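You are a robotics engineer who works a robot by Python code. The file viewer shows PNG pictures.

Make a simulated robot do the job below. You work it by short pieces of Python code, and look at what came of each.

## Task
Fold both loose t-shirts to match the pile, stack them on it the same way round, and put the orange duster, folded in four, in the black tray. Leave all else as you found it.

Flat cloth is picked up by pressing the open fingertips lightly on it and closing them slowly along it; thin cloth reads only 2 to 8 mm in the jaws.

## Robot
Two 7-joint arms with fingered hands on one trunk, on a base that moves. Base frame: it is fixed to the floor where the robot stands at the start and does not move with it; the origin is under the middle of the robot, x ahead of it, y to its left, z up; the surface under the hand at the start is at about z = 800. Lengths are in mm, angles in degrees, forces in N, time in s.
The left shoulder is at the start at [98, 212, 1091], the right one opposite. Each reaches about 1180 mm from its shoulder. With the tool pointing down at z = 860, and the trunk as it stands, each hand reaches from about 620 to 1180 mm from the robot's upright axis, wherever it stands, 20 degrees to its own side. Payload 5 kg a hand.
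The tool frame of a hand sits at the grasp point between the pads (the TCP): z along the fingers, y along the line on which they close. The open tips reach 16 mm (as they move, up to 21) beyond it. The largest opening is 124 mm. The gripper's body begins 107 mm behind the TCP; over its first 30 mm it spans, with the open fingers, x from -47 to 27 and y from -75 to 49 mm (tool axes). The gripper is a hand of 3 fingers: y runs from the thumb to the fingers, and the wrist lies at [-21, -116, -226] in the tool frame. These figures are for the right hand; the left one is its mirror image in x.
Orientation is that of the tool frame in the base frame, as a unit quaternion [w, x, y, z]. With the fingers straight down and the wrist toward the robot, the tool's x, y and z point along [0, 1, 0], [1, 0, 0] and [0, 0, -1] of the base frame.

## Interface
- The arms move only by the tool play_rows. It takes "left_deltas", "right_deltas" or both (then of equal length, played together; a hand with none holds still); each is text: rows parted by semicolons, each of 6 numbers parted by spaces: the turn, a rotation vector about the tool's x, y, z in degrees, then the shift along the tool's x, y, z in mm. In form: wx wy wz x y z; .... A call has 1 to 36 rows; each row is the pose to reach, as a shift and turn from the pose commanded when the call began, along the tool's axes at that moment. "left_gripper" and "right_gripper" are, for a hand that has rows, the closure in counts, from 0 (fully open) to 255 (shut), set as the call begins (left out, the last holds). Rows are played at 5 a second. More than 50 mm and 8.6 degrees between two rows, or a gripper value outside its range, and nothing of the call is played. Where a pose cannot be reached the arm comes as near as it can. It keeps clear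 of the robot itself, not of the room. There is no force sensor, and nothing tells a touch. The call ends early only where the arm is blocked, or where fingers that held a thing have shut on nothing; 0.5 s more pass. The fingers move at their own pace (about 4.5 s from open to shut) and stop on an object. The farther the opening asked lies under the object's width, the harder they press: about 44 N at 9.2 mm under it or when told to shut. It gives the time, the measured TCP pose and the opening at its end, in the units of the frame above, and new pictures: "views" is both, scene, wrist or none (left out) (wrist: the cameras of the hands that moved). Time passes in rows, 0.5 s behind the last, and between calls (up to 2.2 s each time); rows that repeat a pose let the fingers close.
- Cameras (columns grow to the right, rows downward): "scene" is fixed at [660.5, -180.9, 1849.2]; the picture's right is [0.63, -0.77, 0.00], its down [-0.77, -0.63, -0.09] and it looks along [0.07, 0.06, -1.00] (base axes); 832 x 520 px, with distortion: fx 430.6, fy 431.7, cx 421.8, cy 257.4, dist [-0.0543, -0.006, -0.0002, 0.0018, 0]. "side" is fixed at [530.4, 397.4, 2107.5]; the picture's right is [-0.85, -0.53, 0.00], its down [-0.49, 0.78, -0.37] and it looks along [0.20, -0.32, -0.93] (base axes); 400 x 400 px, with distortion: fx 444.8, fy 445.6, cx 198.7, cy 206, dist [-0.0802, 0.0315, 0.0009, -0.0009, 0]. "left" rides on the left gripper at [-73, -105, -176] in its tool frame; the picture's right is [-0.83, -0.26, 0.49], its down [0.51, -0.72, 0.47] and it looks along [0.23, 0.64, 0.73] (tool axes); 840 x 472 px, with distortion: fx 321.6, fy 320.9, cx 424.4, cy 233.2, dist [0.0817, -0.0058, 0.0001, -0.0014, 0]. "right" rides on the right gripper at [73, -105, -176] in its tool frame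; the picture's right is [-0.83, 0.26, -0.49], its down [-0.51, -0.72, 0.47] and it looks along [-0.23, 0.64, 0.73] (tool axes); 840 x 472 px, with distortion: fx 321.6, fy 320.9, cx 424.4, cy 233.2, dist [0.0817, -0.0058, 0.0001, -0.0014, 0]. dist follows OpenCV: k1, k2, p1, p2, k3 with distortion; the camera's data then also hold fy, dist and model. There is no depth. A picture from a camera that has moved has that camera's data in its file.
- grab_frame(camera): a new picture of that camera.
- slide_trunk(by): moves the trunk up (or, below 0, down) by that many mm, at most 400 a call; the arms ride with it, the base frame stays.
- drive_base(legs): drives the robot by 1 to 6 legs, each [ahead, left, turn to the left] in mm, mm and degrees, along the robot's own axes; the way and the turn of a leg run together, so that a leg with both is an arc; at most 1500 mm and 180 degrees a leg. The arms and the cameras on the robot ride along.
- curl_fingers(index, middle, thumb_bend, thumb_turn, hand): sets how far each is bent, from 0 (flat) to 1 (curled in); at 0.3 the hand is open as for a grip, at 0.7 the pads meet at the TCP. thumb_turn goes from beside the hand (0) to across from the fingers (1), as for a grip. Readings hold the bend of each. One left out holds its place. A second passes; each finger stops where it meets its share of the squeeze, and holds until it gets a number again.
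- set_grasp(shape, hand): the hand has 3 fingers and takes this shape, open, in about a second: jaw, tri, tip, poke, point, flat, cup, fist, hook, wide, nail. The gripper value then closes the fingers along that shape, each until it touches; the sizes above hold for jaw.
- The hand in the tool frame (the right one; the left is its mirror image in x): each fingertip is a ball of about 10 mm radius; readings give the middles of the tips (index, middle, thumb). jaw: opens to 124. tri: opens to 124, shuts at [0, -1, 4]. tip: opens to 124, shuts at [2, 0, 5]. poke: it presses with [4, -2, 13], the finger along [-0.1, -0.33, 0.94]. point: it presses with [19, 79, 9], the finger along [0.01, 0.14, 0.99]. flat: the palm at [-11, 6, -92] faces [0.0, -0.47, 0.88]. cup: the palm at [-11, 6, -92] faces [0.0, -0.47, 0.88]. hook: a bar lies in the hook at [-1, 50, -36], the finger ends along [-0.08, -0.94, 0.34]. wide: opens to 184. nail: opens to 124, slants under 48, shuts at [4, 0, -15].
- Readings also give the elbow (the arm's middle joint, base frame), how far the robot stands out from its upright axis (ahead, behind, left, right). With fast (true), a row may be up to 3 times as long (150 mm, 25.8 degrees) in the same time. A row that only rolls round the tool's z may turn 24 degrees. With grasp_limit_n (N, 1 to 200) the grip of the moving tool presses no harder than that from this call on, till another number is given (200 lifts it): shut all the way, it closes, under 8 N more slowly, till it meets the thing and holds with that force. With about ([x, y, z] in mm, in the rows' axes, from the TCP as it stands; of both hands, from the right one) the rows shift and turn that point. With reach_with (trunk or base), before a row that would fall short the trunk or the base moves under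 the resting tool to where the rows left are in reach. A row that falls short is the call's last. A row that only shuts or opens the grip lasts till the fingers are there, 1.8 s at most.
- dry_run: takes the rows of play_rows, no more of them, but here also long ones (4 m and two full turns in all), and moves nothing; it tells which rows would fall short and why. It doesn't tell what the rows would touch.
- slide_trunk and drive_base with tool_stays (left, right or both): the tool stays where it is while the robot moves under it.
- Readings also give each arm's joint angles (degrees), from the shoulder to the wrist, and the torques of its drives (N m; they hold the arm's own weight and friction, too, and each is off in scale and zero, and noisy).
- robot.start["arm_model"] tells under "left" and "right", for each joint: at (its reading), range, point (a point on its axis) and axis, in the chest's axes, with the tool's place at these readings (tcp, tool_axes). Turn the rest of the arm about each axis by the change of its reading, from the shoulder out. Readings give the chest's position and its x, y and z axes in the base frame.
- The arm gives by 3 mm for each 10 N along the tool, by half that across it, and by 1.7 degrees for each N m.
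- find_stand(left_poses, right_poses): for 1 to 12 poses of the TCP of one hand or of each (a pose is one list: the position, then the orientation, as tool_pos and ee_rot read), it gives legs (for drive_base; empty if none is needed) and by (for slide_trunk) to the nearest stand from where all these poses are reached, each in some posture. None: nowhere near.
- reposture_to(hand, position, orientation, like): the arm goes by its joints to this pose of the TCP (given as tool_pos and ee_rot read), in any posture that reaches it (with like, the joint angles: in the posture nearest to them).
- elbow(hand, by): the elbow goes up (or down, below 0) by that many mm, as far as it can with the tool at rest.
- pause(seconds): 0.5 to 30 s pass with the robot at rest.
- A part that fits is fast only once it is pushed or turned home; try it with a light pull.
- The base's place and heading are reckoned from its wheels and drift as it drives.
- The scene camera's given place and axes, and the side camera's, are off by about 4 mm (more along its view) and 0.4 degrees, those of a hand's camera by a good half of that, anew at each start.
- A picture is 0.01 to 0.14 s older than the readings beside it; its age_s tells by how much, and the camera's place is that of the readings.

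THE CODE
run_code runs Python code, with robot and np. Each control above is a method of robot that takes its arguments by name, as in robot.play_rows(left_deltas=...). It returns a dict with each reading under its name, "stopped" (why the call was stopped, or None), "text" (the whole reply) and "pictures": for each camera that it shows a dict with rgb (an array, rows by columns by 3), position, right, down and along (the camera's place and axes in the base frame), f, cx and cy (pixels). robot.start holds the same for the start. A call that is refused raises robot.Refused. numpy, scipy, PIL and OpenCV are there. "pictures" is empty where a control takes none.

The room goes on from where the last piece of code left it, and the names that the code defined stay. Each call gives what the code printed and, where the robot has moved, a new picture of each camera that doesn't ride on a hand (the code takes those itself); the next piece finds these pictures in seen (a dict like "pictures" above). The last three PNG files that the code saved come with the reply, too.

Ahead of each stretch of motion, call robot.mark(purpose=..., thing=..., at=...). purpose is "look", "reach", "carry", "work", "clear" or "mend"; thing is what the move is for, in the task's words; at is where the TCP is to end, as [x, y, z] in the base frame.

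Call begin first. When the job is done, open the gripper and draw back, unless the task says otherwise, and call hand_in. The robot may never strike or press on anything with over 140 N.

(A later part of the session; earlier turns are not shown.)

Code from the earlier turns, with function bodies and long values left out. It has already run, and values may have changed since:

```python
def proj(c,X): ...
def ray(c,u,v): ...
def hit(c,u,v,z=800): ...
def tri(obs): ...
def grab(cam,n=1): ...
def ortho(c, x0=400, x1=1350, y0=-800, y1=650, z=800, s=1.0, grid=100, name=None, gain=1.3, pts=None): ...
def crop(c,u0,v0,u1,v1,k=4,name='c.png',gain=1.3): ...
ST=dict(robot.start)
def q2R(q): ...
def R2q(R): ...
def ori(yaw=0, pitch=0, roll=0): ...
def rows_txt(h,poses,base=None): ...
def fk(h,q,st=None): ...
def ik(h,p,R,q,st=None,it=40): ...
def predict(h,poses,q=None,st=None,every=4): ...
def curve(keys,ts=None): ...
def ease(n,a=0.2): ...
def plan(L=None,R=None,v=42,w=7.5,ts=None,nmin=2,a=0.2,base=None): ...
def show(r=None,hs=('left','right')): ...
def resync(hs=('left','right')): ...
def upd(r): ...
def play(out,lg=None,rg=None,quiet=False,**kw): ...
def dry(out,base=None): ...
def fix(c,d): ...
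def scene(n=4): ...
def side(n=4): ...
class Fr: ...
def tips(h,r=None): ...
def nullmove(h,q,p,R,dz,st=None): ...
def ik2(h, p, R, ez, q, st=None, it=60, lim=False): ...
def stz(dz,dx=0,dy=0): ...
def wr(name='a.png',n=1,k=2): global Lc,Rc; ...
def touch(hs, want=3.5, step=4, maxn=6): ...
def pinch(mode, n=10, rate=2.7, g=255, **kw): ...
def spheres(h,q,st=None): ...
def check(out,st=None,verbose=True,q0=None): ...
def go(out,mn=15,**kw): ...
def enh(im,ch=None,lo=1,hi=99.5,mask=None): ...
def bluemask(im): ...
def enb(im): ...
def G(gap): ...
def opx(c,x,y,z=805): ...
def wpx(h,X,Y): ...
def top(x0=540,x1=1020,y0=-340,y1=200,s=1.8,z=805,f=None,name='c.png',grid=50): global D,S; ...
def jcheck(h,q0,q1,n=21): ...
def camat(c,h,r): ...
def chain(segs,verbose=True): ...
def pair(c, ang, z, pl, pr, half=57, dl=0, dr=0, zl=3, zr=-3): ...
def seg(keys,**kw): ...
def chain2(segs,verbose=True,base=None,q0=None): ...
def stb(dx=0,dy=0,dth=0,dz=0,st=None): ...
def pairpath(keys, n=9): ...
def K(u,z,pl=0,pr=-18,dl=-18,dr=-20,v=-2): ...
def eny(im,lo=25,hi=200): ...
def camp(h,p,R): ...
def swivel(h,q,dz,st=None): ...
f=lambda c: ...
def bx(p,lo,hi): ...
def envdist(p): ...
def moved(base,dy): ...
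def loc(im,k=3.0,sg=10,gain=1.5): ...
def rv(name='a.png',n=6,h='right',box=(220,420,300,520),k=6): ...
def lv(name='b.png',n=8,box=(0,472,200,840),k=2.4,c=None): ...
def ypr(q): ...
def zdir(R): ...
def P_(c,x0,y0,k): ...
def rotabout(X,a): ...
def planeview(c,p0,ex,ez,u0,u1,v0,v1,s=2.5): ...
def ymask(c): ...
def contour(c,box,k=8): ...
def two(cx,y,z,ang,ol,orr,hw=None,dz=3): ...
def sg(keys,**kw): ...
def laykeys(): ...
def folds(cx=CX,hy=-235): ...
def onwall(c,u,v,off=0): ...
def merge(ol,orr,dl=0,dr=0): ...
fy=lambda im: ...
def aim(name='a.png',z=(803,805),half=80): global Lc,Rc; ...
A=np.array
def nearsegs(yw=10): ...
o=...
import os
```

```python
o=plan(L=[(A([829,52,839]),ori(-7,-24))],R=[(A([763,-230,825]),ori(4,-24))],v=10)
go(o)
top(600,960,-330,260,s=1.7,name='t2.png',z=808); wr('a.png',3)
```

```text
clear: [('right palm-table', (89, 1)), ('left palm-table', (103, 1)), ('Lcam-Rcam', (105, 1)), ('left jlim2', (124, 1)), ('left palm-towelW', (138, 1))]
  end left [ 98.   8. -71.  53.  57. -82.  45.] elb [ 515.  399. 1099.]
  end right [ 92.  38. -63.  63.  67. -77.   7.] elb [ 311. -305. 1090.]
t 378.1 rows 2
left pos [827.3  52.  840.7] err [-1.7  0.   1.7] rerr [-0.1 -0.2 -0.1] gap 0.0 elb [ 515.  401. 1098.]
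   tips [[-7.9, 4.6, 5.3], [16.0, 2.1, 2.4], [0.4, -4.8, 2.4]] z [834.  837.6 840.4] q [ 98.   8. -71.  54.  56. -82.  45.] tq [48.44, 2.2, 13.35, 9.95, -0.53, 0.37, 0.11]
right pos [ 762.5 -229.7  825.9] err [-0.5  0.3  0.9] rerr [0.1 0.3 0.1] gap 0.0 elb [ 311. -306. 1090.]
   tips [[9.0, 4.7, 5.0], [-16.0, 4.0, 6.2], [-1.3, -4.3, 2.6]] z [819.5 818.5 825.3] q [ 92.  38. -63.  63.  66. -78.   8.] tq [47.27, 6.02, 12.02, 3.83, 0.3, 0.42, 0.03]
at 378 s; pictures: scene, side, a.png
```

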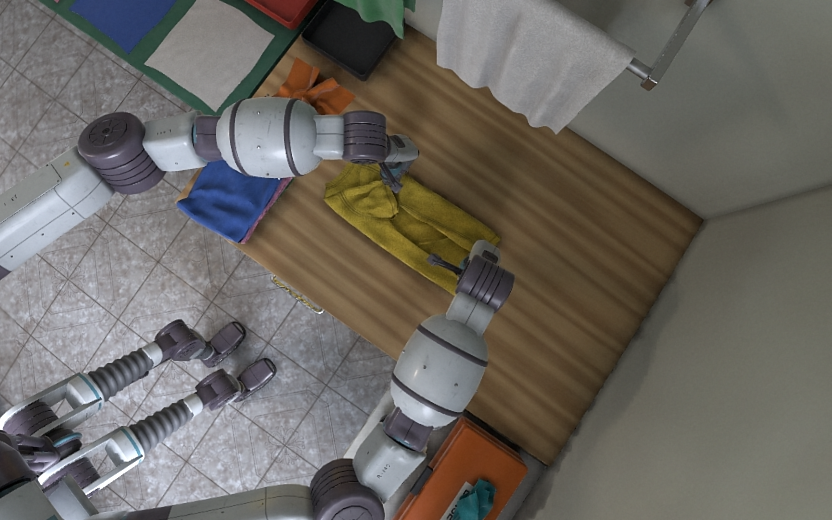

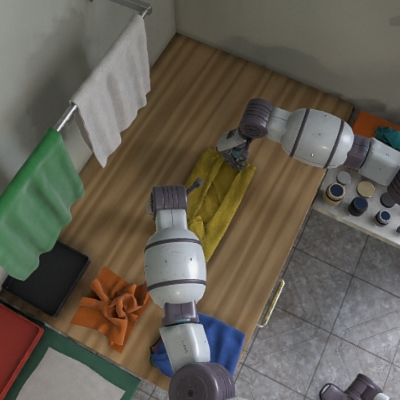

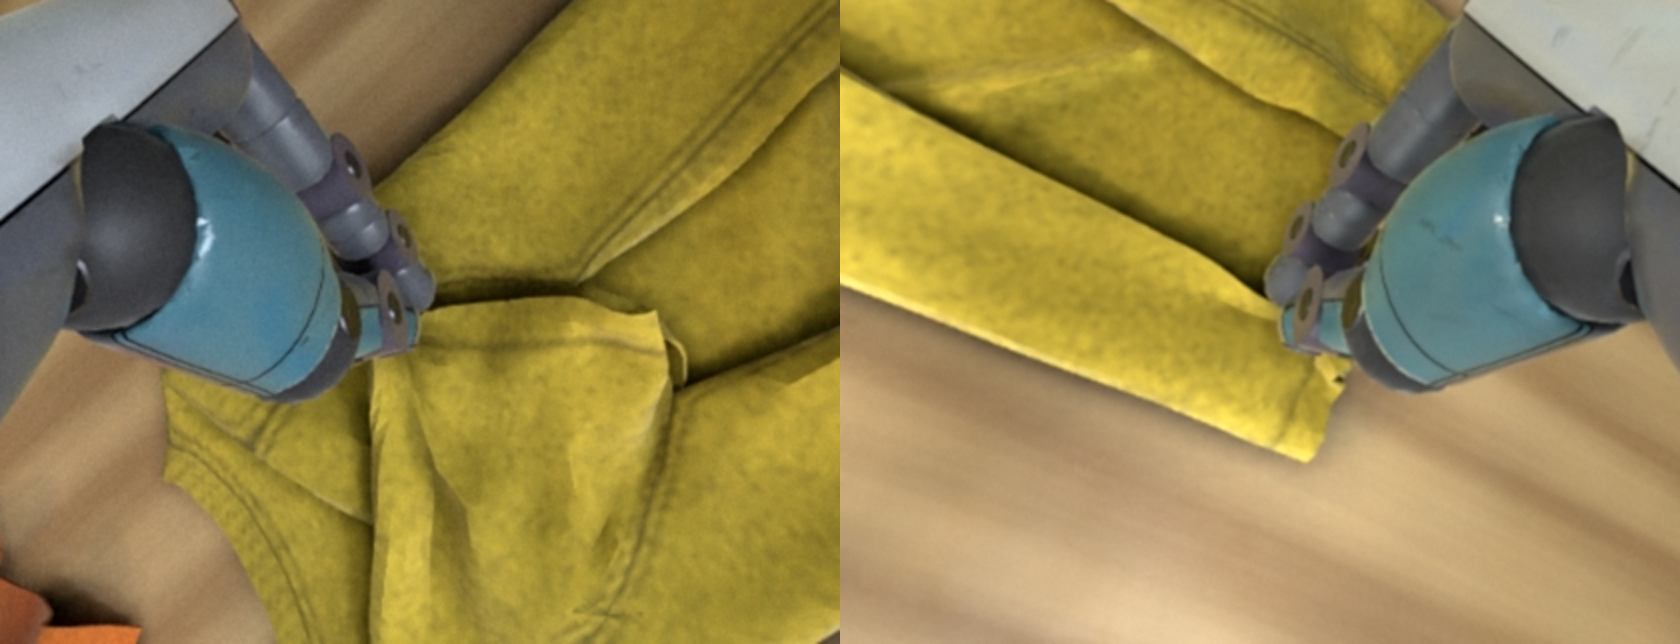

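View /workdir/runs/start0/t2.png

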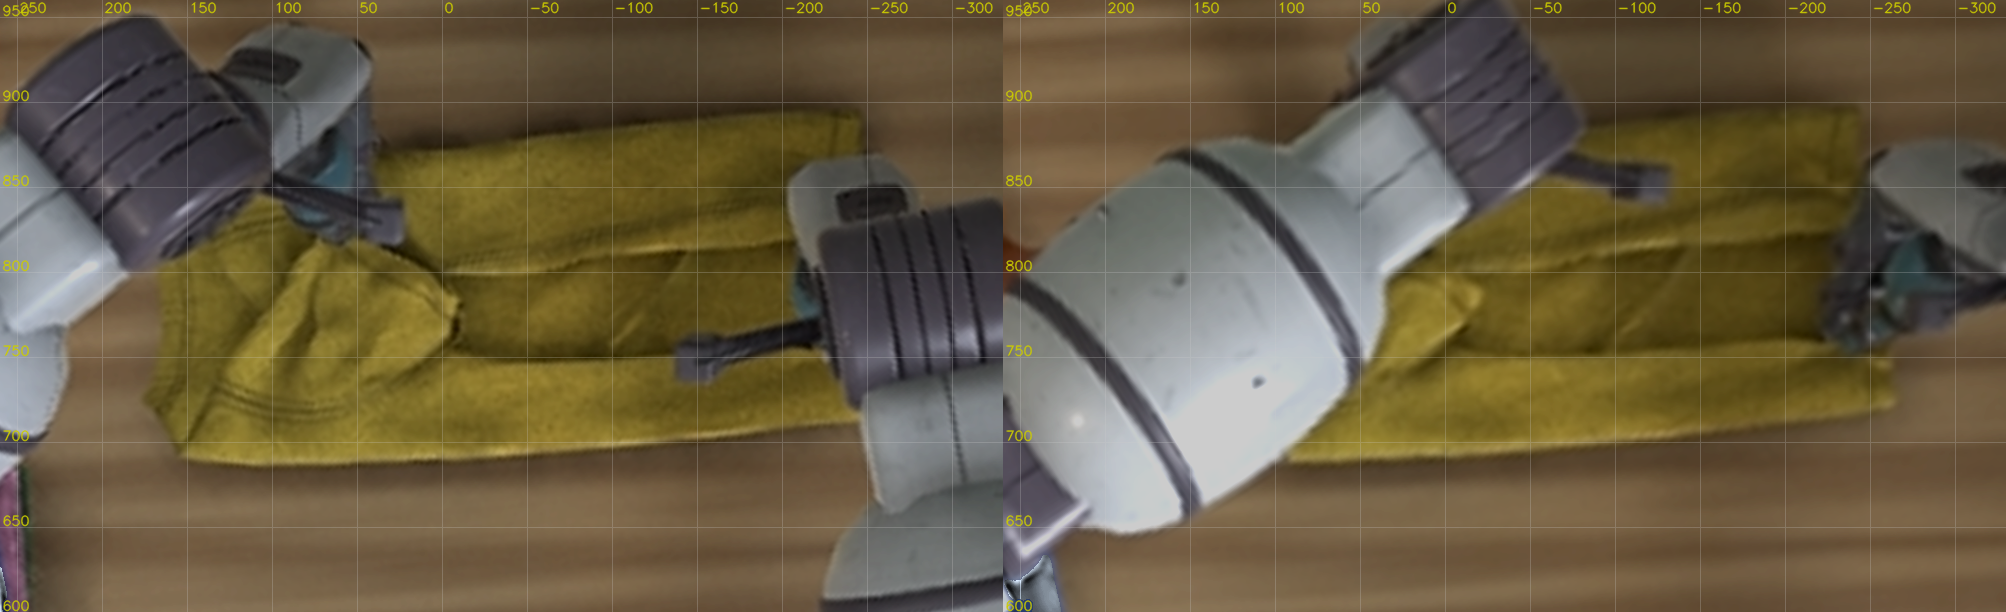

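```python
robot.mark(purpose='clear',thing='yellow t-shirt',at=[872,50,890])
Lr=ori(-7,-24);Rr=ori(4,-24)
Ls=[(830,52,839),(831,52,838),(833,52,838),(837,53,837),(843,54,837),(851,55,837),(860,56,838),(868,57,842),(874,56,853),(875,50,870),(872,40,888),(868,30,900)]
Rs=[(764,-230,825),(765,-230,824),(767,-230,824),(770,-230,823),(775,-230,823),(781,-230,823),(788,-230,824),(794,-230,829),(799,-231,840),(804,-235,856),(810,-243,872),(815,-250,884)]
pl=[-24]*9+[-22,-18,-14]
o={'left':[(A(p,float),ori(-7-max(0,i-8)*3,q)) for i,(p,q) in enumerate(zip(Ls,pl))],'right':[(A(p,float),ori(4+max(0,i-8)*3,q)) for i,(p,q) in enumerate(zip(Rs,pl))]}
go(o,lg=G(26),rg=G(26))
top(600,960,-330,260,s=1.7,name='t3.png',z=808); wr('a.png',3)
```

```text
clear: [('left palm-towelW', (85, 9)), ('right palm-table', (87, 5)), ('left wrist-towelW', (98, 8)), ('left palm-table', (101, 5)), ('left wrist-towelG', (102, 8))]
  end left [102.   8. -71.  55.  54. -76.  38.] elb [ 523.  396. 1128.]
  end right [ 95.  38. -60.  59.  69. -72.  -6.] elb [ 321. -304. 1110.]
t 382.5 rows 12
left pos [867.   30.3 901. ] err [-1.   0.3  1. ] rerr [ 0.   0.1 -0.1] gap 25.9 elb [ 523.  397. 1128.]
   tips [[-8.0, 22.8, 5.4], [15.1, 23.5, 4.7], [0.0, -24.1, 4.0]] z [890.2 890.8 903. ] q [102.   8. -71.  55.  54. -76.  38.] tq [49.33, 1.54, 14.1, 8.64, -0.52, 0.59, 0.02]
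right pos [ 813.8 -250.5  885. ] err [-1.2 -0.5  1. ] rerr [-0.  -0.1  0. ] gap 24.5 elb [ 320. -306. 1111.]
   tips [[8.3, 21.6, 5.2], [-16.3, 22.5, 4.7], [-0.5, -23.5, 3.9]] z [874.7 875.  886.9] q [ 95.  38. -60.  60.  70. -72.  -6.] tq [48.45, 5.03, 12.35, 4.74, 0.56, 0.65, 0.17]
at 383 s; pictures: scene, side, a.png
```

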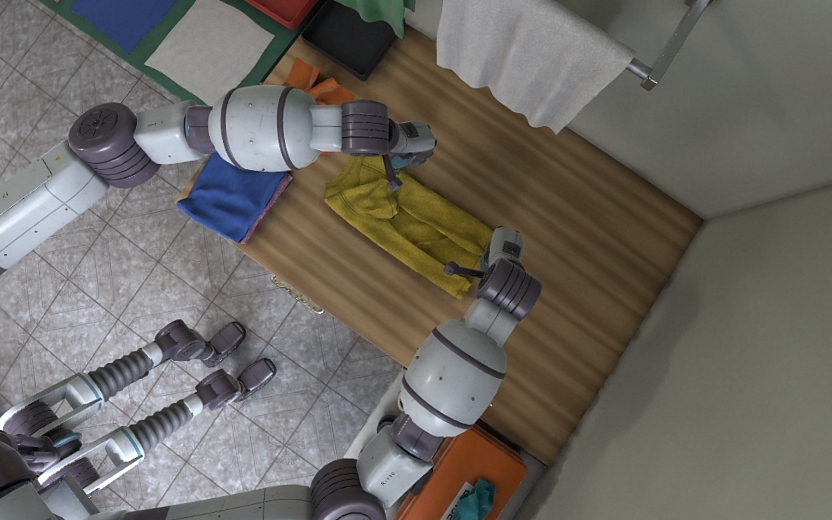

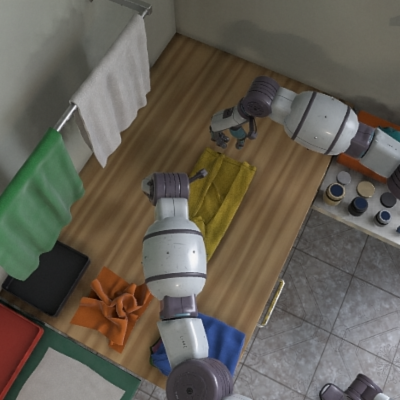

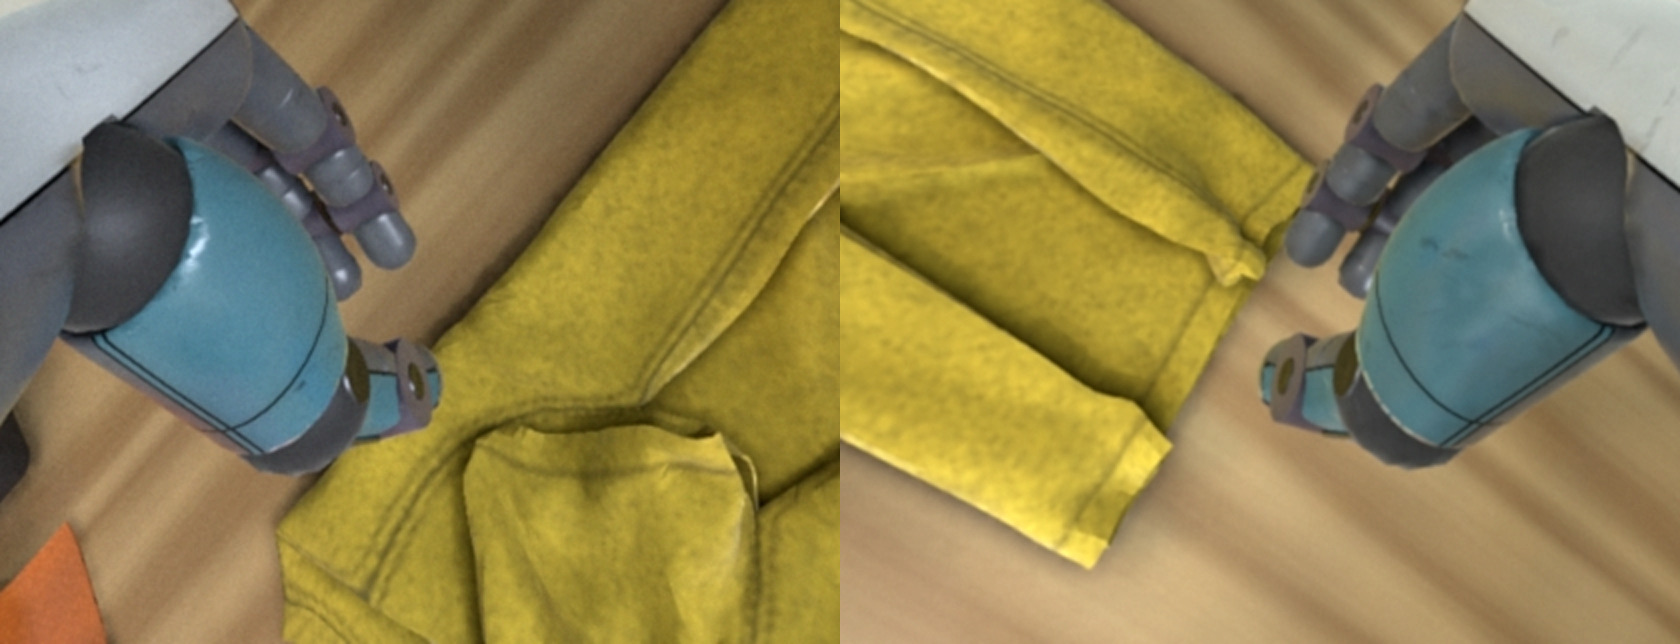

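View /workdir/runs/start0/t3.png

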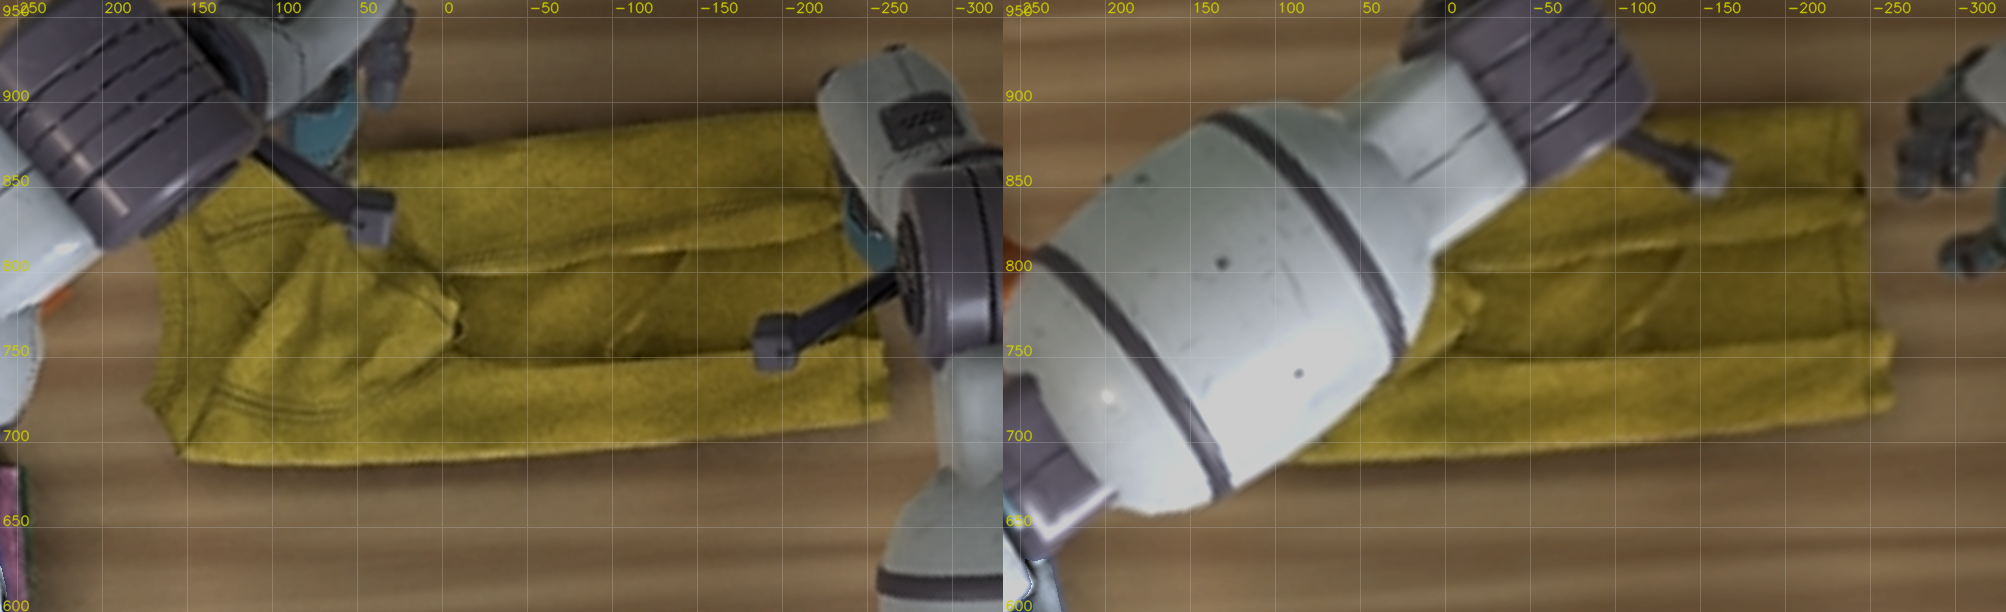

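```python
def yseq():
    S=[]
    S.append(dict(L=[(A([800,-100,912.]),ori(-50,-5)),(A([748,-225,875.]),ori(-82,1)),(A([741,-243,842.]),ori(-86,2))],
                  R=[(A([845,-256,888.]),ori(50,-6)),(A([865,-238,865.]),ori(88,0)),(A([862,-227,836.]),ori(94,1))],ts=[0,.45,.85,1]))
    S.append(dict(L=[(A([741,-227,818.]),ori(-86,2))],R=[(A([861,-211,810.]),ori(94,1))]))
    S.append(dict(L=[(A([740,-215,860.]),ori(-86,5)),(A([733,-100,935.]),ori(-86,12)),(A([724,45,926.]),ori(-86,20)),(A([719,120,861.]),ori(-86,30))],
                  R=[(A([860,-200,852.]),ori(94,-3)),(A([853,-88,926.]),ori(94,-13)),(A([844,54,916.]),ori(94,-24)),(A([839,128,850.]),ori(94,-33))]))
    S.append(dict(L=[(A([716,165,870.]),ori(-86,30))],R=[(A([836,173,860.]),ori(94,-33))]))
    pl,pr=pair((790,-30),3.7,850,-12,12,half=58)
    S.append(dict(L=[(A([785,155,930.]),ori(-86,10)),(A([848,60,900.]),ori(-86,-5)),pl],R=[(A([830,0,925.]),ori(94,-5)),(A([745,-125,914.]),ori(94,10)),pr]))
    S.append(seg([pair((790,-20),3.7,819,-12,12,half=58)]))
    S.append(pairpath([[790,-20,3.7,819,-12,12,0,0],[784,70,3.7,930,-6,4,0,0],[778,150,10,1085,0,-5,0,0],K(255,1106,v=-40)[:2]+[60,1106,0,-14,-10,-12],K(255,1106)]))
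    S.append(pairpath([K(255,1106),K(224,1066),K(185,1054),K(118,1024),K(55,966),K(24,914),K(19,897,v=-5)]))
    return S
for b in [(0,0,0,0),(0,-150,9,0),(60,-45,0,0),(20,-100,5,0),(0,-150,9,-100),(30,-110,5,-80),(40,-80,10,-80)]:
    try:
        chain2([b]+yseq(),verbose=False); print(b,chain2.ms)
    except Exception as e: print(b,repr(e))
```

```text
(0, 0, 0, 0) [92, -465, -458, -3356, -984, -13218, -12244, -17871, -15597]
(0, -150, 9, 0) [69, 25, 24, 22, 22, 15, 20, 13, 13]
(60, -45, 0, 0) [92, 17, 19, 21, 22, 15, 20, 13, -1008]
(20, -100, 5, 0) [91, 22, 24, 22, 22, 15, 20, 13, -83]
(0, -150, 9, -100) [30, 23, 24, 0, 11, -14, -17, -14, 2]
(30, -110, 5, -80) [48, 20, 22, 14, 22, 5, -5, -2, -611]
(40, -80, 10, -80) [58, 20, 22, 8, 16, 12, 7, 9, -561]
at 383 s; pictures: none, as the robot has not moved
```

```python
outs=chain2([(0,-150,9,0)]+yseq(),verbose=True); print(chain2.ms)
print(ST.keys())
```

```text
clear: [('right elbow-rrail', (69, 0)), ('left palm-towelW', (92, 0)), ('right elbow-teal', (96, 0)), ('right elbow-red', (118, 0)), ('right fore-rrail', (122, 0))]
  end left [101.  11. -71.  61.  57. -75.  31.] elb [ 487.  360. 1120.]
  end right [ 91.  46. -60.  78.  65. -73.  13.] elb [ 352. -446. 1101.]
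clear: [('Lpalm-Rpalm', (25, 17)), ('Lpalm-Rfore', (29, 17)), ('Lpalm-Rcam', (60, 17)), ('left jlim2', (68, 17)), ('right elbow-rrail', (68, 1))]
  end left [ 93.  -6. -69.  52.  80. -60. -39.] elb [ 465.  217. 1064.]
  end right [ 97.  25. -55.  27.  97. -90. -97.] elb [ 454. -299. 1112.]
clear: [('Lpalm-Rpalm', (24, 1)), ('Lpalm-Rfore', (31, 0)), ('Lpalm-Rcam', (59, 1)), ('left jlim2', (71, 0)), ('Lwrist-Rfore', (71, 0))]
  end left [ 91.  -5. -69.  53.  80. -59. -40.] elb [ 461.  230. 1050.]
  end right [ 96.  24. -56.  27.  97. -88. -98.] elb [ 454. -289. 1100.]
clear: [('Lpalm-Rpalm', (22, 12)), ('Lpalm-Rfore', (34, 0)), ('left fore-pile', (36, 13)), ('Lpalm-Rcam', (46, 10)), ('left palm-pile', (51, 13))]
  end left [ 71.  33. -45.  82. 109. -62. -67.] elb [335. 539. 961.]
  end right [102.   1. -76.  41.  73. -86. -56.] elb [ 493.  -94. 1131.]
clear: [('Lpalm-Rpalm', (22, 0)), ('left fore-pile', (41, 0)), ('left palm-pile', (48, 0)), ('Lpalm-Rcam', (49, 1)), ('left cam-pile', (72, 0))]
  end left [ 70.  36. -43.  83. 112. -64. -68.] elb [322. 564. 969.]
  end right [104.  -5. -76.  36.  73. -85. -55.] elb [ 491.  -50. 1142.]
clear: [('Lpalm-Rpalm', (15, 1)), ('Lpalm-Rcam', (53, 0)), ('right elbow-toolbox', (56, 16)), ('left fore-pile', (57, 0)), ('left palm-pile', (60, 0))]
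  end left [100.   1. -69.  40.  83. -74. -53.] elb [ 489.  275. 1115.]
  end right [ 79.  36. -50.  77. 102. -76. -68.] elb [ 363. -378. 1013.]
clear: [('Lpalm-Rpalm', (20, 0)), ('right elbow-toolbox', (51, 1)), ('right elbow-shelf', (58, 1)), ('Lcam-Rpalm', (65, 0)), ('right fore-shelf', (76, 1))]
  end left [ 98.   1. -69.  39.  83. -73. -55.] elb [ 485.  277. 1101.]
  end right [ 78.  34. -51.  75. 101. -74. -70.] elb [ 361. -368. 1001.]
clear: [('Lpalm-Rpalm', (13, 21)), ('right jlim6', (21, 23)), ('Lcam-Rpalm', (52, 13)), ('right elbow-toolbox', (54, 0)), ('right elbow-shelf', (61, 0))]
  end left [ 99.  59. -56. 106.  68. -78.  29.] elb [ 291.  697. 1180.]
  end right [ 117.   -5.  -73.   50.   98. -110. -106.] elb [ 500.  -42. 1256.]
clear: [('Lpalm-Rpalm', (13, 0)), ('left jlim4', (19, 8)), ('right jlim6', (24, 0)), ('Lcam-Rpalm', (62, 9)), ('Lpalm-Rwrist', (72, 0))]
  end left [ 75.  80. -64. 139.  44. -60.  55.] elb [ 121.  767. 1178.]
  end right [ 93.   9. -76.  99.  87. -99. -78.] elb [ 469. -166. 1059.]
[69, 25, 24, 22, 22, 15, 20, 13, 13]
dict_keys(['stopped', 'text', 'clock', 'left_tool_pos', 'left_ee_rot', 'left_finger_gap', 'left_shape', 'left_bend', 'left_fingertips', 'left_joint angles', 'left_joint torques', 'left_elbow', 'right_tool_pos', 'right_ee_rot', 'right_finger_gap', 'right_shape', 'right_bend', 'right_fingertips', 'right_joint angles', 'right_joint torques', 'right_elbow', 'trunk travel left (down, up)', 'robot x, y, heading', 'stands out', 'chest position', 'chest axes', 'pictures', 'arm_model', "left joints allow a turn about the tool's z of", "right joints allow a turn about the tool's z of", 'stopped in row 4 (right hand)', 'stopped in row 9 (left hand)', 'stopped in row 20 (right hand)'])
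at 383 s; pictures: none, as the robot has not moved
```

```python
robot.mark(purpose='reach',thing='yellow t-shirt',at=[741,-243,820])
r=robot.drive_base(legs=[[18,-148,8.7]]); upd(r); resync(['left','right']); print(r['stopped'],r['robot x, y, heading']); show()
outs=chain2(yseq(),verbose=False); print(chain2.ms)
```

```text
None [-33.9, 92.5, -0.5]
left pos [893.5  15.9 900.8] err [0. 0. 0.] rerr [0. 0. 0.] gap 25.9 elb [ 499.  329. 1128.]
   tips [[-8.0, 22.8, 5.4], [15.1, 23.5, 4.7], [0.0, -24.1, 4.0]] z [890.  890.6 902.8] q [102.   8. -71.  55.  54. -76.  38.] tq [49.58, 2.08, 13.87, 8.34, -0.62, 0.6, 0.08]
right pos [ 882.4 -269.3  884.8] err [0. 0. 0.] rerr [0. 0. 0.] gap 24.5 elb [ 402. -396. 1111.]
   tips [[8.3, 21.6, 5.2], [-16.3, 22.5, 4.7], [-0.5, -23.5, 3.9]] z [874.5 874.8 886.7] q [ 95.  38. -60.  60.  70. -72.  -6.] tq [48.04, 5.8, 11.93, 4.26, 0.6, 0.67, 0.01]
[25, 24, 22, 22, 15, 20, 13, 13]
at 385 s; pictures: scene, side
```

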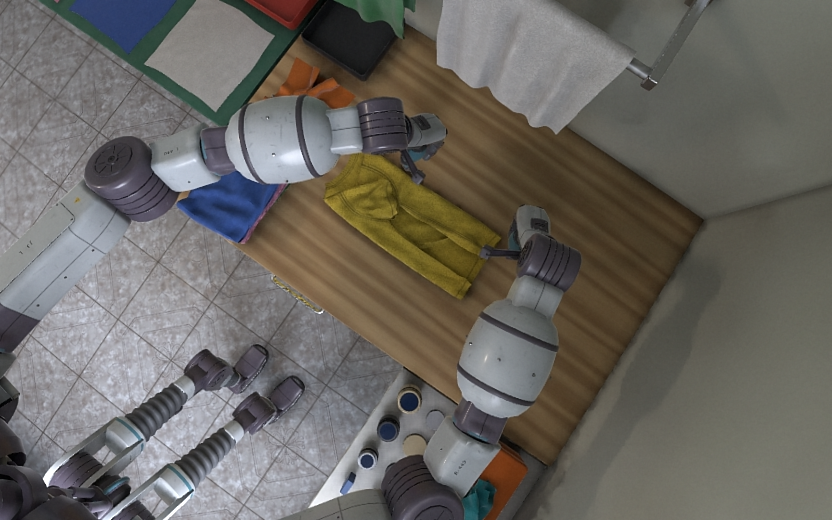

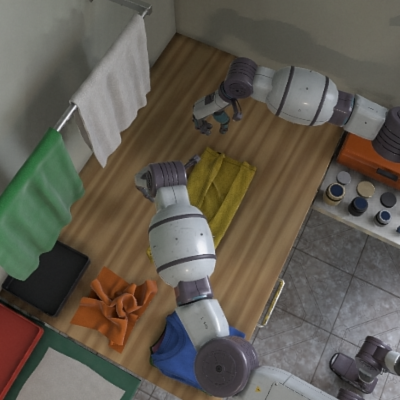

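```python
top(600,960,-330,260,s=1.7,name='t4.png',z=808)
o=plan(L=[(A([815,-105,912.]),ori(-45,-6)),(A([750,-222,875.]),ori(-81,1)),(A([741,-243,836.]),ori(-86,2))],
       R=[(A([880,-260,885.]),ori(55,-8)),(A([868,-238,862.]),ori(88,0)),(A([862,-227,830.]),ori(94,1))],ts=[0,.45,.85,1])
go(o,lg=G(35),rg=G(35))
aim('a.png',z=(806,806))
```

```text
Traceback (most recent call last):
  File "code153", line 1, in <module>
    top(600,960,-330,260,s=1.7,name='t4.png',z=808)
    ~~~^^^^^^^^^^^^^^^^^^^^^^^^^^^^^^^^^^^^^^^^^^^^
  File "code32", line 9, in top
    Image.fromarray(np.hstack([f(ortho(c,x0,x1,y0,y1,z=z,s=s,grid=grid)) for c in (S,D)])).save(name)
                               ~^^^^^^^^^^^^^^^^^^^^^^^^^^^^^^^^^^^^^^^^
  File "code21", line 10, in enb
    def enb(im): return enh(im,2,0.5,99.8,bluemask(im))
                        ~~~^^^^^^^^^^^^^^^^^^^^^^^^^^^^
  File "code21", line 5, in enh
    a,b=np.percentile(g[m],[lo,hi]); g=np.clip((g-a)/(b-a),0,1)
        ~~~~~~~~~~~~~^^^^^^^^^^^^^^
IndexError: index -1 is out of bounds for axis 0 with size 0
at 385 s; pictures: none, as the robot has not moved
```

View /workdir/runs/start0/t4.png

```text
The path /workdir/runs/start0/t4.png does not exist. Please provide a valid path.
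```

```python
top.__defaults__=(540,1020,-340,200,1.8,805,fy,'c.png',50)
top(600,960,-330,260,s=1.7,name='t4.png',z=808)
o=plan(L=[(A([815,-105,912.]),ori(-45,-6)),(A([750,-222,875.]),ori(-81,1)),(A([741,-243,836.]),ori(-86,2))],
       R=[(A([880,-260,885.]),ori(55,-8)),(A([868,-238,862.]),ori(88,0)),(A([862,-227,830.]),ori(94,1))],ts=[0,.45,.85,1])
go(o,lg=G(35),rg=G(35))
aim('a.png',z=(806,806))
```

```text
clear: [('Lpalm-Rpalm', (25, 16)), ('Lpalm-Rfore', (30, 16)), ('Lpalm-Rcam', (60, 16)), ('Lwrist-Rfore', (72, 16)), ('left jlim2', (73, 16))]
  end left [ 93.  -5. -70.  54.  80. -60. -37.] elb [ 471.  223. 1058.]
  end right [ 96.  25. -54.  29.  96. -90. -97.] elb [ 453. -304. 1104.]
t 388.8 rows 17
left pos [ 740.7 -241.9  836.8] err [-0.3  1.1  0.8] rerr [ 0.3  0.1 -0.2] gap 33.2 elb [ 485.  233. 1090.]
   tips [[-8.2, 27.0, 5.0], [15.0, 26.7, 5.2], [-0.3, -28.2, 3.9]] z [832.6 832.4 832.1] q [ 98.  -3. -80.  54.  90. -54. -36.] tq [45.0, -2.41, 15.05, 9.43, 0.58, 0.94, 0.15]
right pos [ 861.6 -226.3  830.7] err [-0.4  0.7  0.7] rerr [-0.  -0.  -0.1] gap 32.9 elb [ 453. -303. 1101.]
   tips [[7.2, 26.3, 5.1], [-15.9, 26.7, 4.8], [-0.6, -27.3, 4.1]] z [826.1 826.4 826.1] q [ 96.  25. -52.  29.  94. -91. -97.] tq [52.07, 3.17, 5.48, 6.19, 1.34, -0.47, 0.12]
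at 389 s; pictures: scene, side, a.png
```

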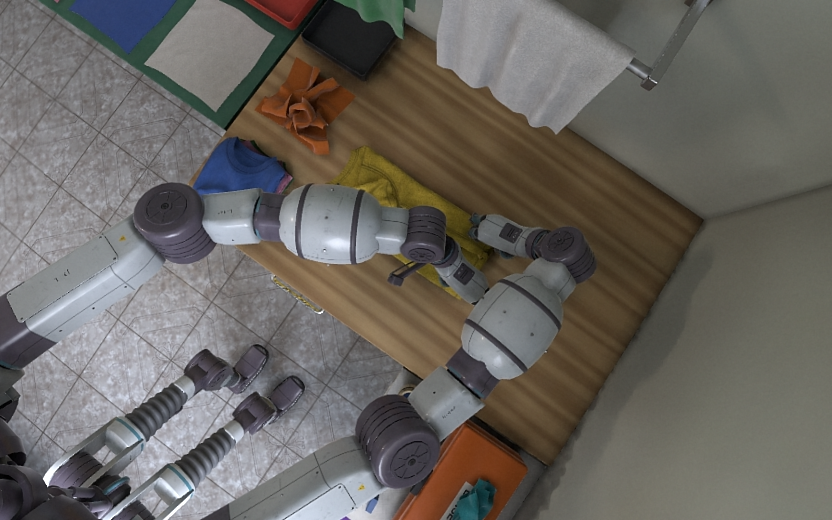

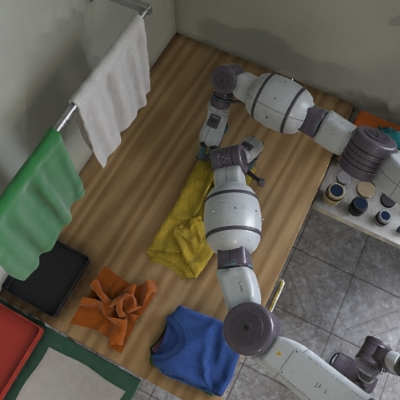

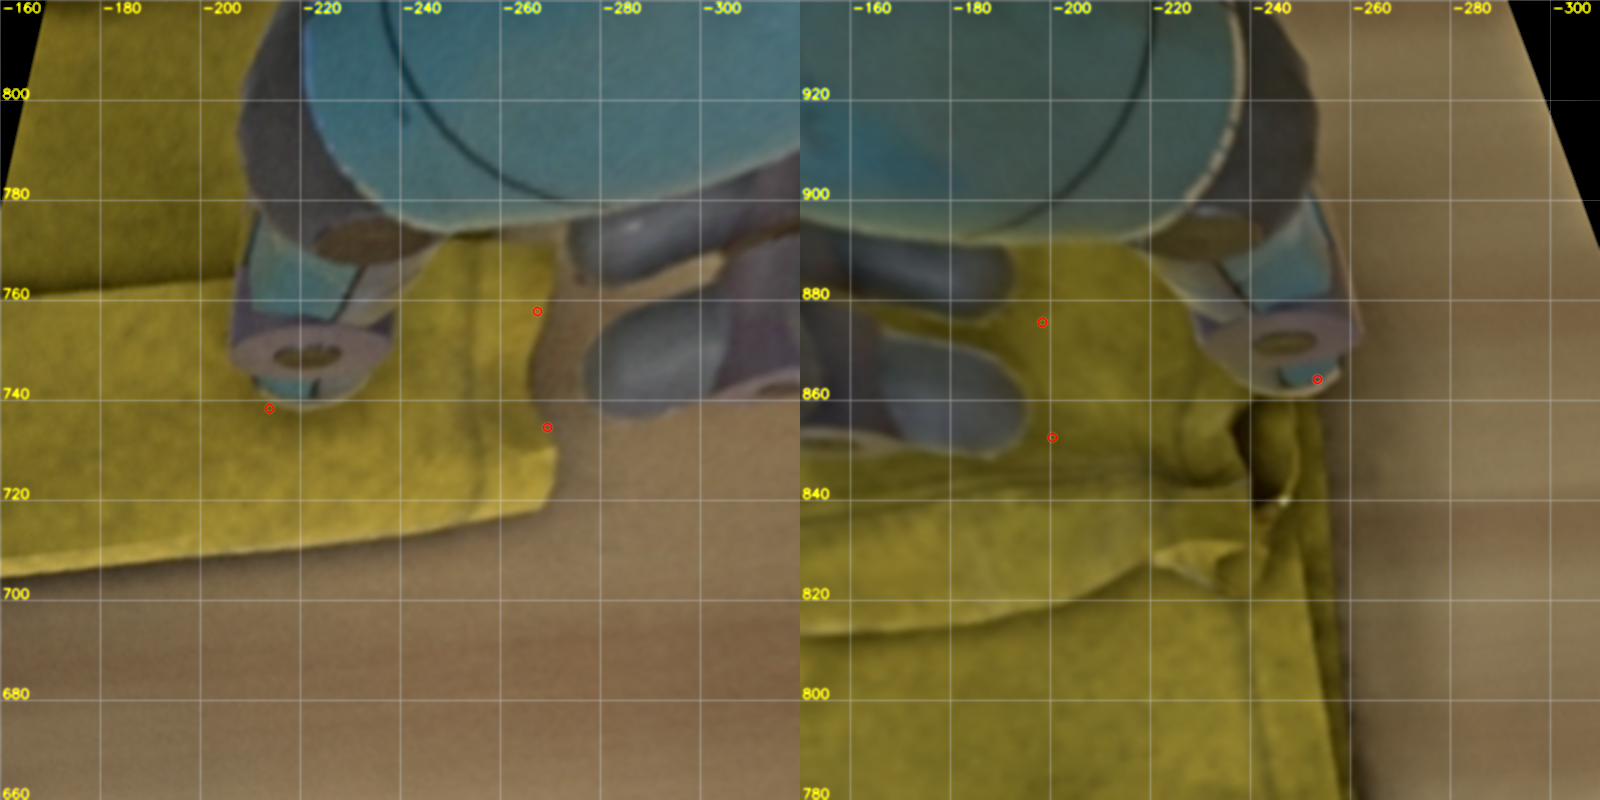

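View /workdir/runs/start0/t4.png

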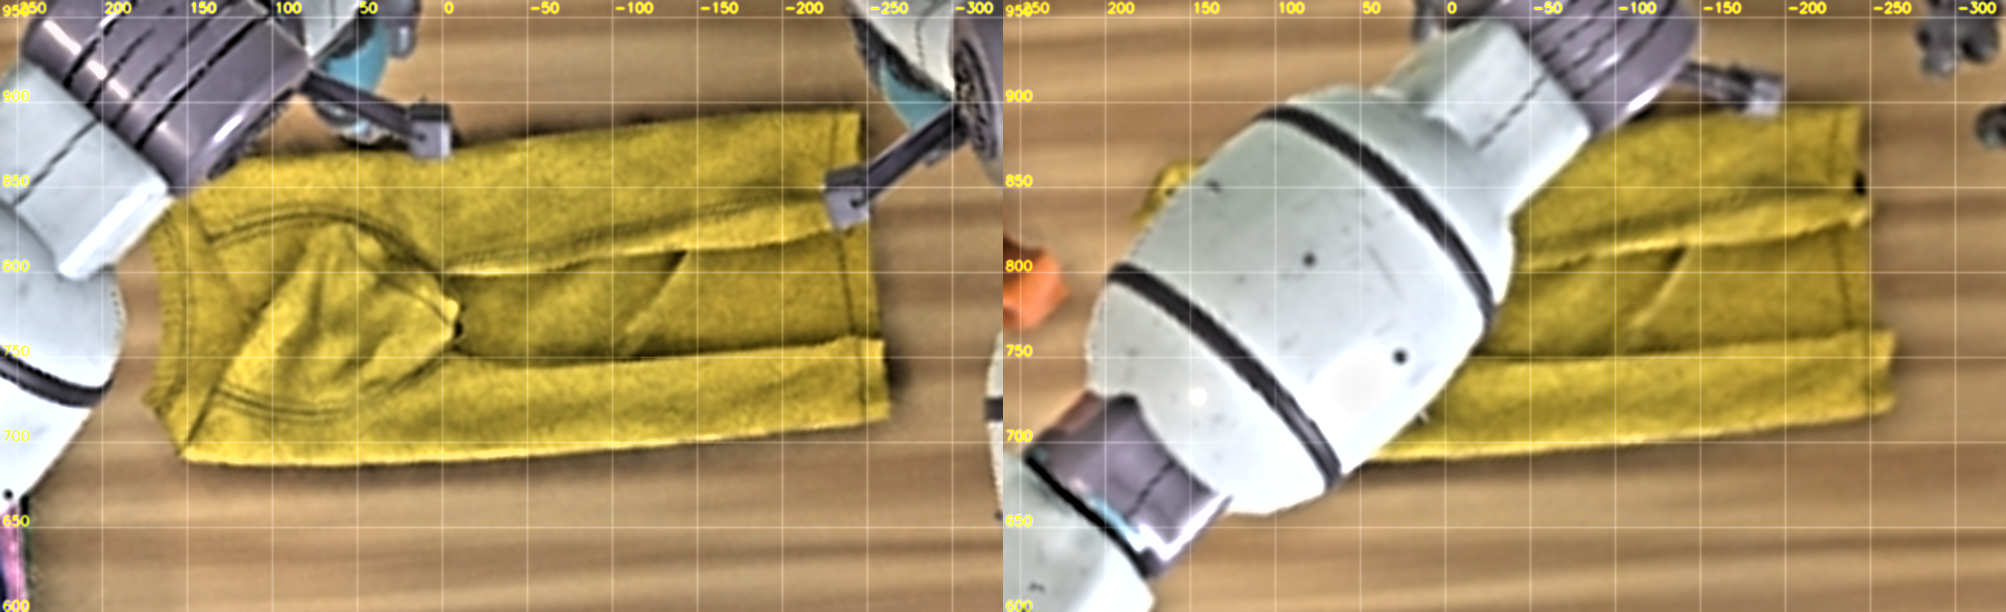

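```python
o=plan(L=[(A([742,-249,828.]),ori(-86,0)),(A([742,-250,819.]),ori(-86,-1))],R=[(A([864,-237,821.]),ori(94,3)),(A([864,-238,812.]),ori(94,4))],v=9)
go(o,quiet=True); show()
touch(['left','right'],want=3,step=3)
aim('a.png',z=(808,804))
```

```text
clear: [('Lpalm-Rfore', (26, 2)), ('Lpalm-Rpalm', (27, 2)), ('right jlim4', (44, 2)), ('Lwrist-Rfore', (50, 2)), ('Lpalm-Rcam', (62, 0))]
  end left [ 98.  -7. -81.  49.  89. -56. -38.] elb [ 480.  207. 1092.]
  end right [  99.   20.  -51.   13.   95.  -92. -107.] elb [ 474. -262. 1122.]
left pos [ 742.1 -248.5  819.9] err [0.1 1.5 0.9] rerr [ 0.3  0.  -0.1] gap 35.0 elb [ 485.  209. 1104.]
   tips [[-8.2, 27.0, 5.0], [15.0, 26.7, 5.2], [-0.1, -27.8, 3.1]] z [814.3 814.1 817.4] q [100.  -6. -85.  50.  93. -54. -37.] tq [43.95, -2.17, 13.74, 6.52, 0.39, 0.69, 0.07]
right pos [ 864.  -235.7  812.7] err [0.  2.3 0.7] rerr [-0.1  0.1 -0.1] gap 32.9 elb [ 478. -254. 1128.]
   tips [[7.2, 26.3, 5.1], [-15.9, 26.7, 4.8], [-0.6, -27.3, 4.1]] z [809.5 809.8 806.6] q [ 100.   19.  -51.   11.   94.  -92. -108.] tq [53.54, 2.47, 2.48, 5.24, 1.45, -0.84, 0.11]
{'left': (819.2, np.float64(3.2)), 'right': (810.8, np.float64(1.8))}
{'right': (810.6, np.float64(2.8))}
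at 392 s; pictures: scene, side, a.png
```

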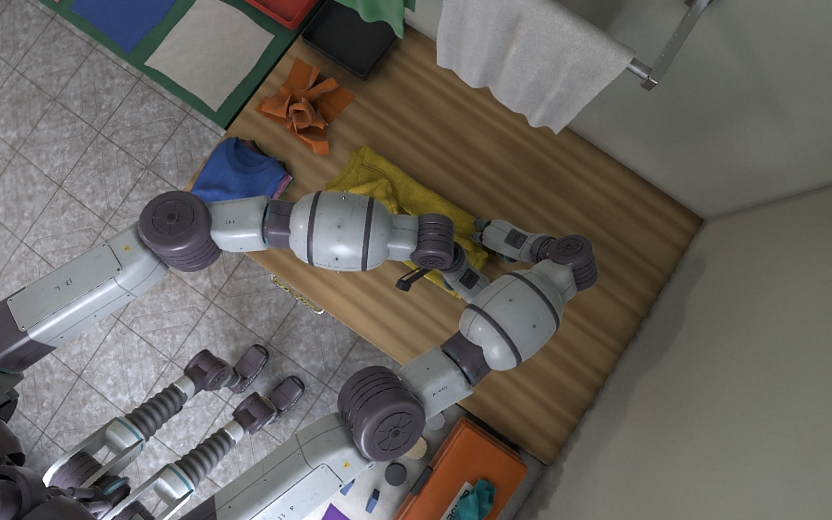

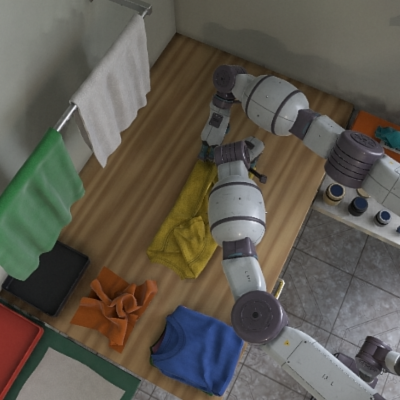

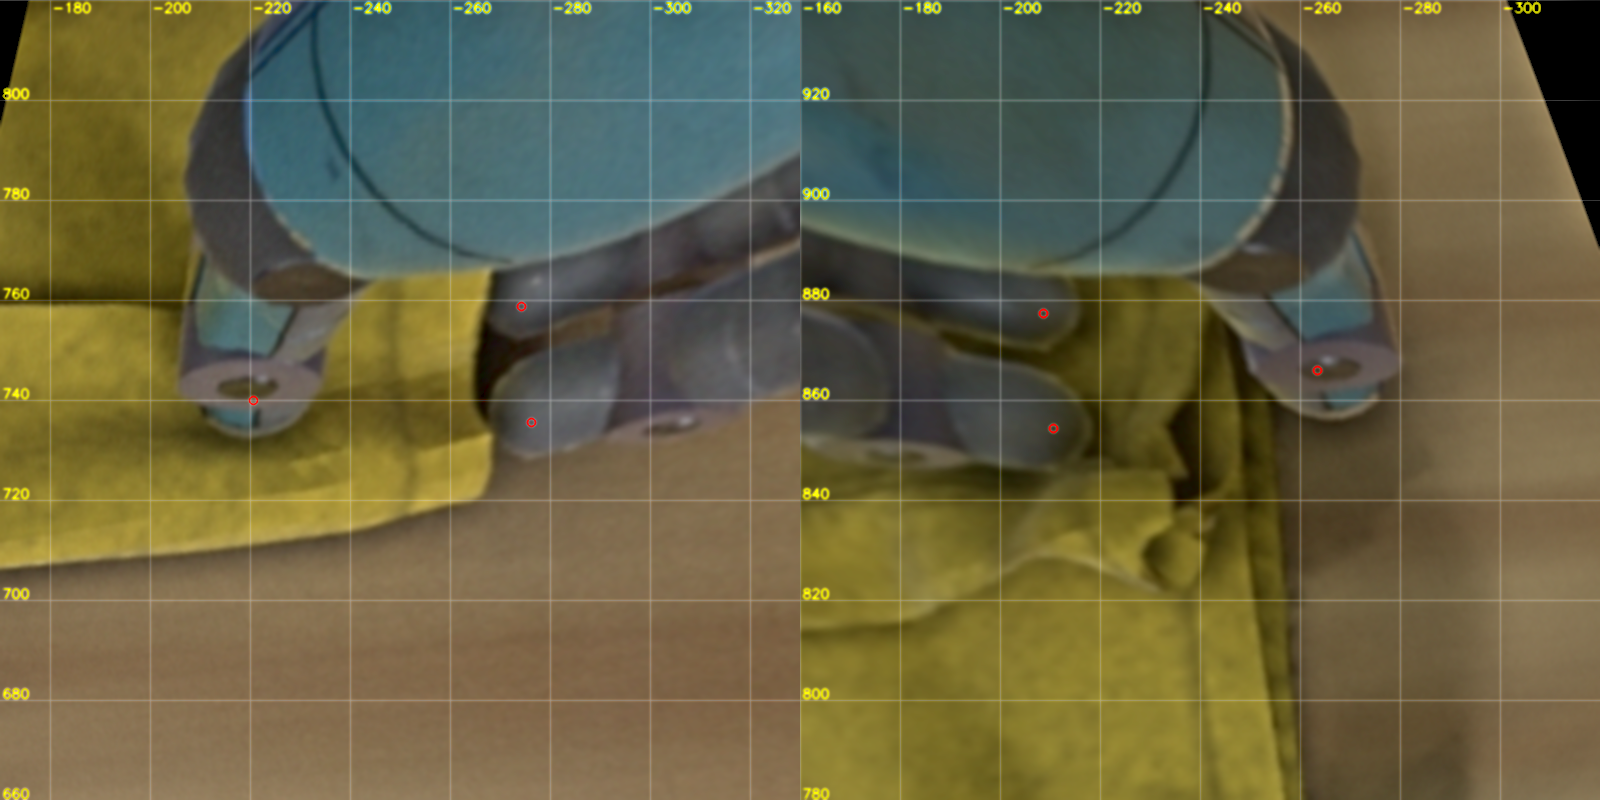

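```python
robot.mark(purpose='work',thing='yellow t-shirt',at=[719,120,861])
pinch({'left':-1,'right':1},n=11)
o=plan(L=[(A([740,-228,840.]),ori(-86,1)),(A([739,-218,860.]),ori(-86,4))],R=[(A([861,-215,831.]),ori(94,1)),(A([860,-205,851.]),ori(94,-2))],v=16)
go(o)
wr('a.png',4)
```

```text
t 394.5 rows 11
left pos [ 741.4 -232.2  819.7] err [0.5 1.8 3.7] rerr [ 0.3  0.2 -0.1] gap 0.0 elb [ 488.  228. 1102.]
   tips [[-8.4, 6.8, 5.7], [15.2, 2.9, 5.2], [-1.0, -12.4, 3.7]] z [813.8 814.5 816.3] q [100.  -4. -85.  52.  93. -54. -36.] tq [39.6, -0.6, 11.74, 6.4, -0.09, 0.23, 0.05]
right pos [ 863.7 -220.6  810.3] err [0.8 2.  2.5] rerr [-0.1 -0.  -0.1] gap 0.0 elb [ 467. -272. 1109.]
   tips [[9.3, 4.4, 6.0], [-13.5, 0.4, 3.1], [1.3, -11.4, 5.2]] z [804.6 807.2 804.3] q [  97.   21.  -52.   19.   96.  -91. -103.] tq [50.28, 2.52, 3.23, 5.61, 1.04, -0.67, 0.19]
clear: [('Lpalm-Rpalm', (25, 1)), ('Lpalm-Rfore', (29, 0)), ('Lpalm-Rcam', (59, 2)), ('Lwrist-Rfore', (67, 0)), ('left jlim2', (78, 0))]
  end left [100.   1. -82.  60.  94. -52. -36.] elb [ 492.  273. 1106.]
  end right [ 96.  27. -55.  38.  94. -89. -90.] elb [ 446. -315. 1102.]
t 396.2 rows 4
left pos [ 739.2 -216.3  860. ] err [0.2 1.7 0. ] rerr [ 0.1 -0.1 -0.1] gap 0.0 elb [ 494.  275. 1107.]
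   tips [[-10.6, 6.0, 5.1], [15.2, 2.9, 5.2], [0.3, -11.6, 4.2]] z [855.3 855.  855. ] q [100.   2. -83.  61.  94. -52. -35.] tq [46.6, -1.25, 16.35, 7.84, 0.52, 0.83, 0.2]
right pos [ 860.1 -204.6  851.3] err [0.1 0.4 0.3] rerr [-0.1  0.1 -0.1] gap 0.0 elb [ 447. -315. 1100.]
   tips [[9.3, 4.4, 6.0], [-13.5, 0.4, 3.1], [1.3, -11.4, 5.2]] z [845.2 848.2 846.5] q [ 96.  27. -54.  38.  93. -90. -90.] tq [51.7, 3.53, 7.37, 5.88, 1.39, -0.49, 0.08]
at 397 s; pictures: scene, side, a.png
```

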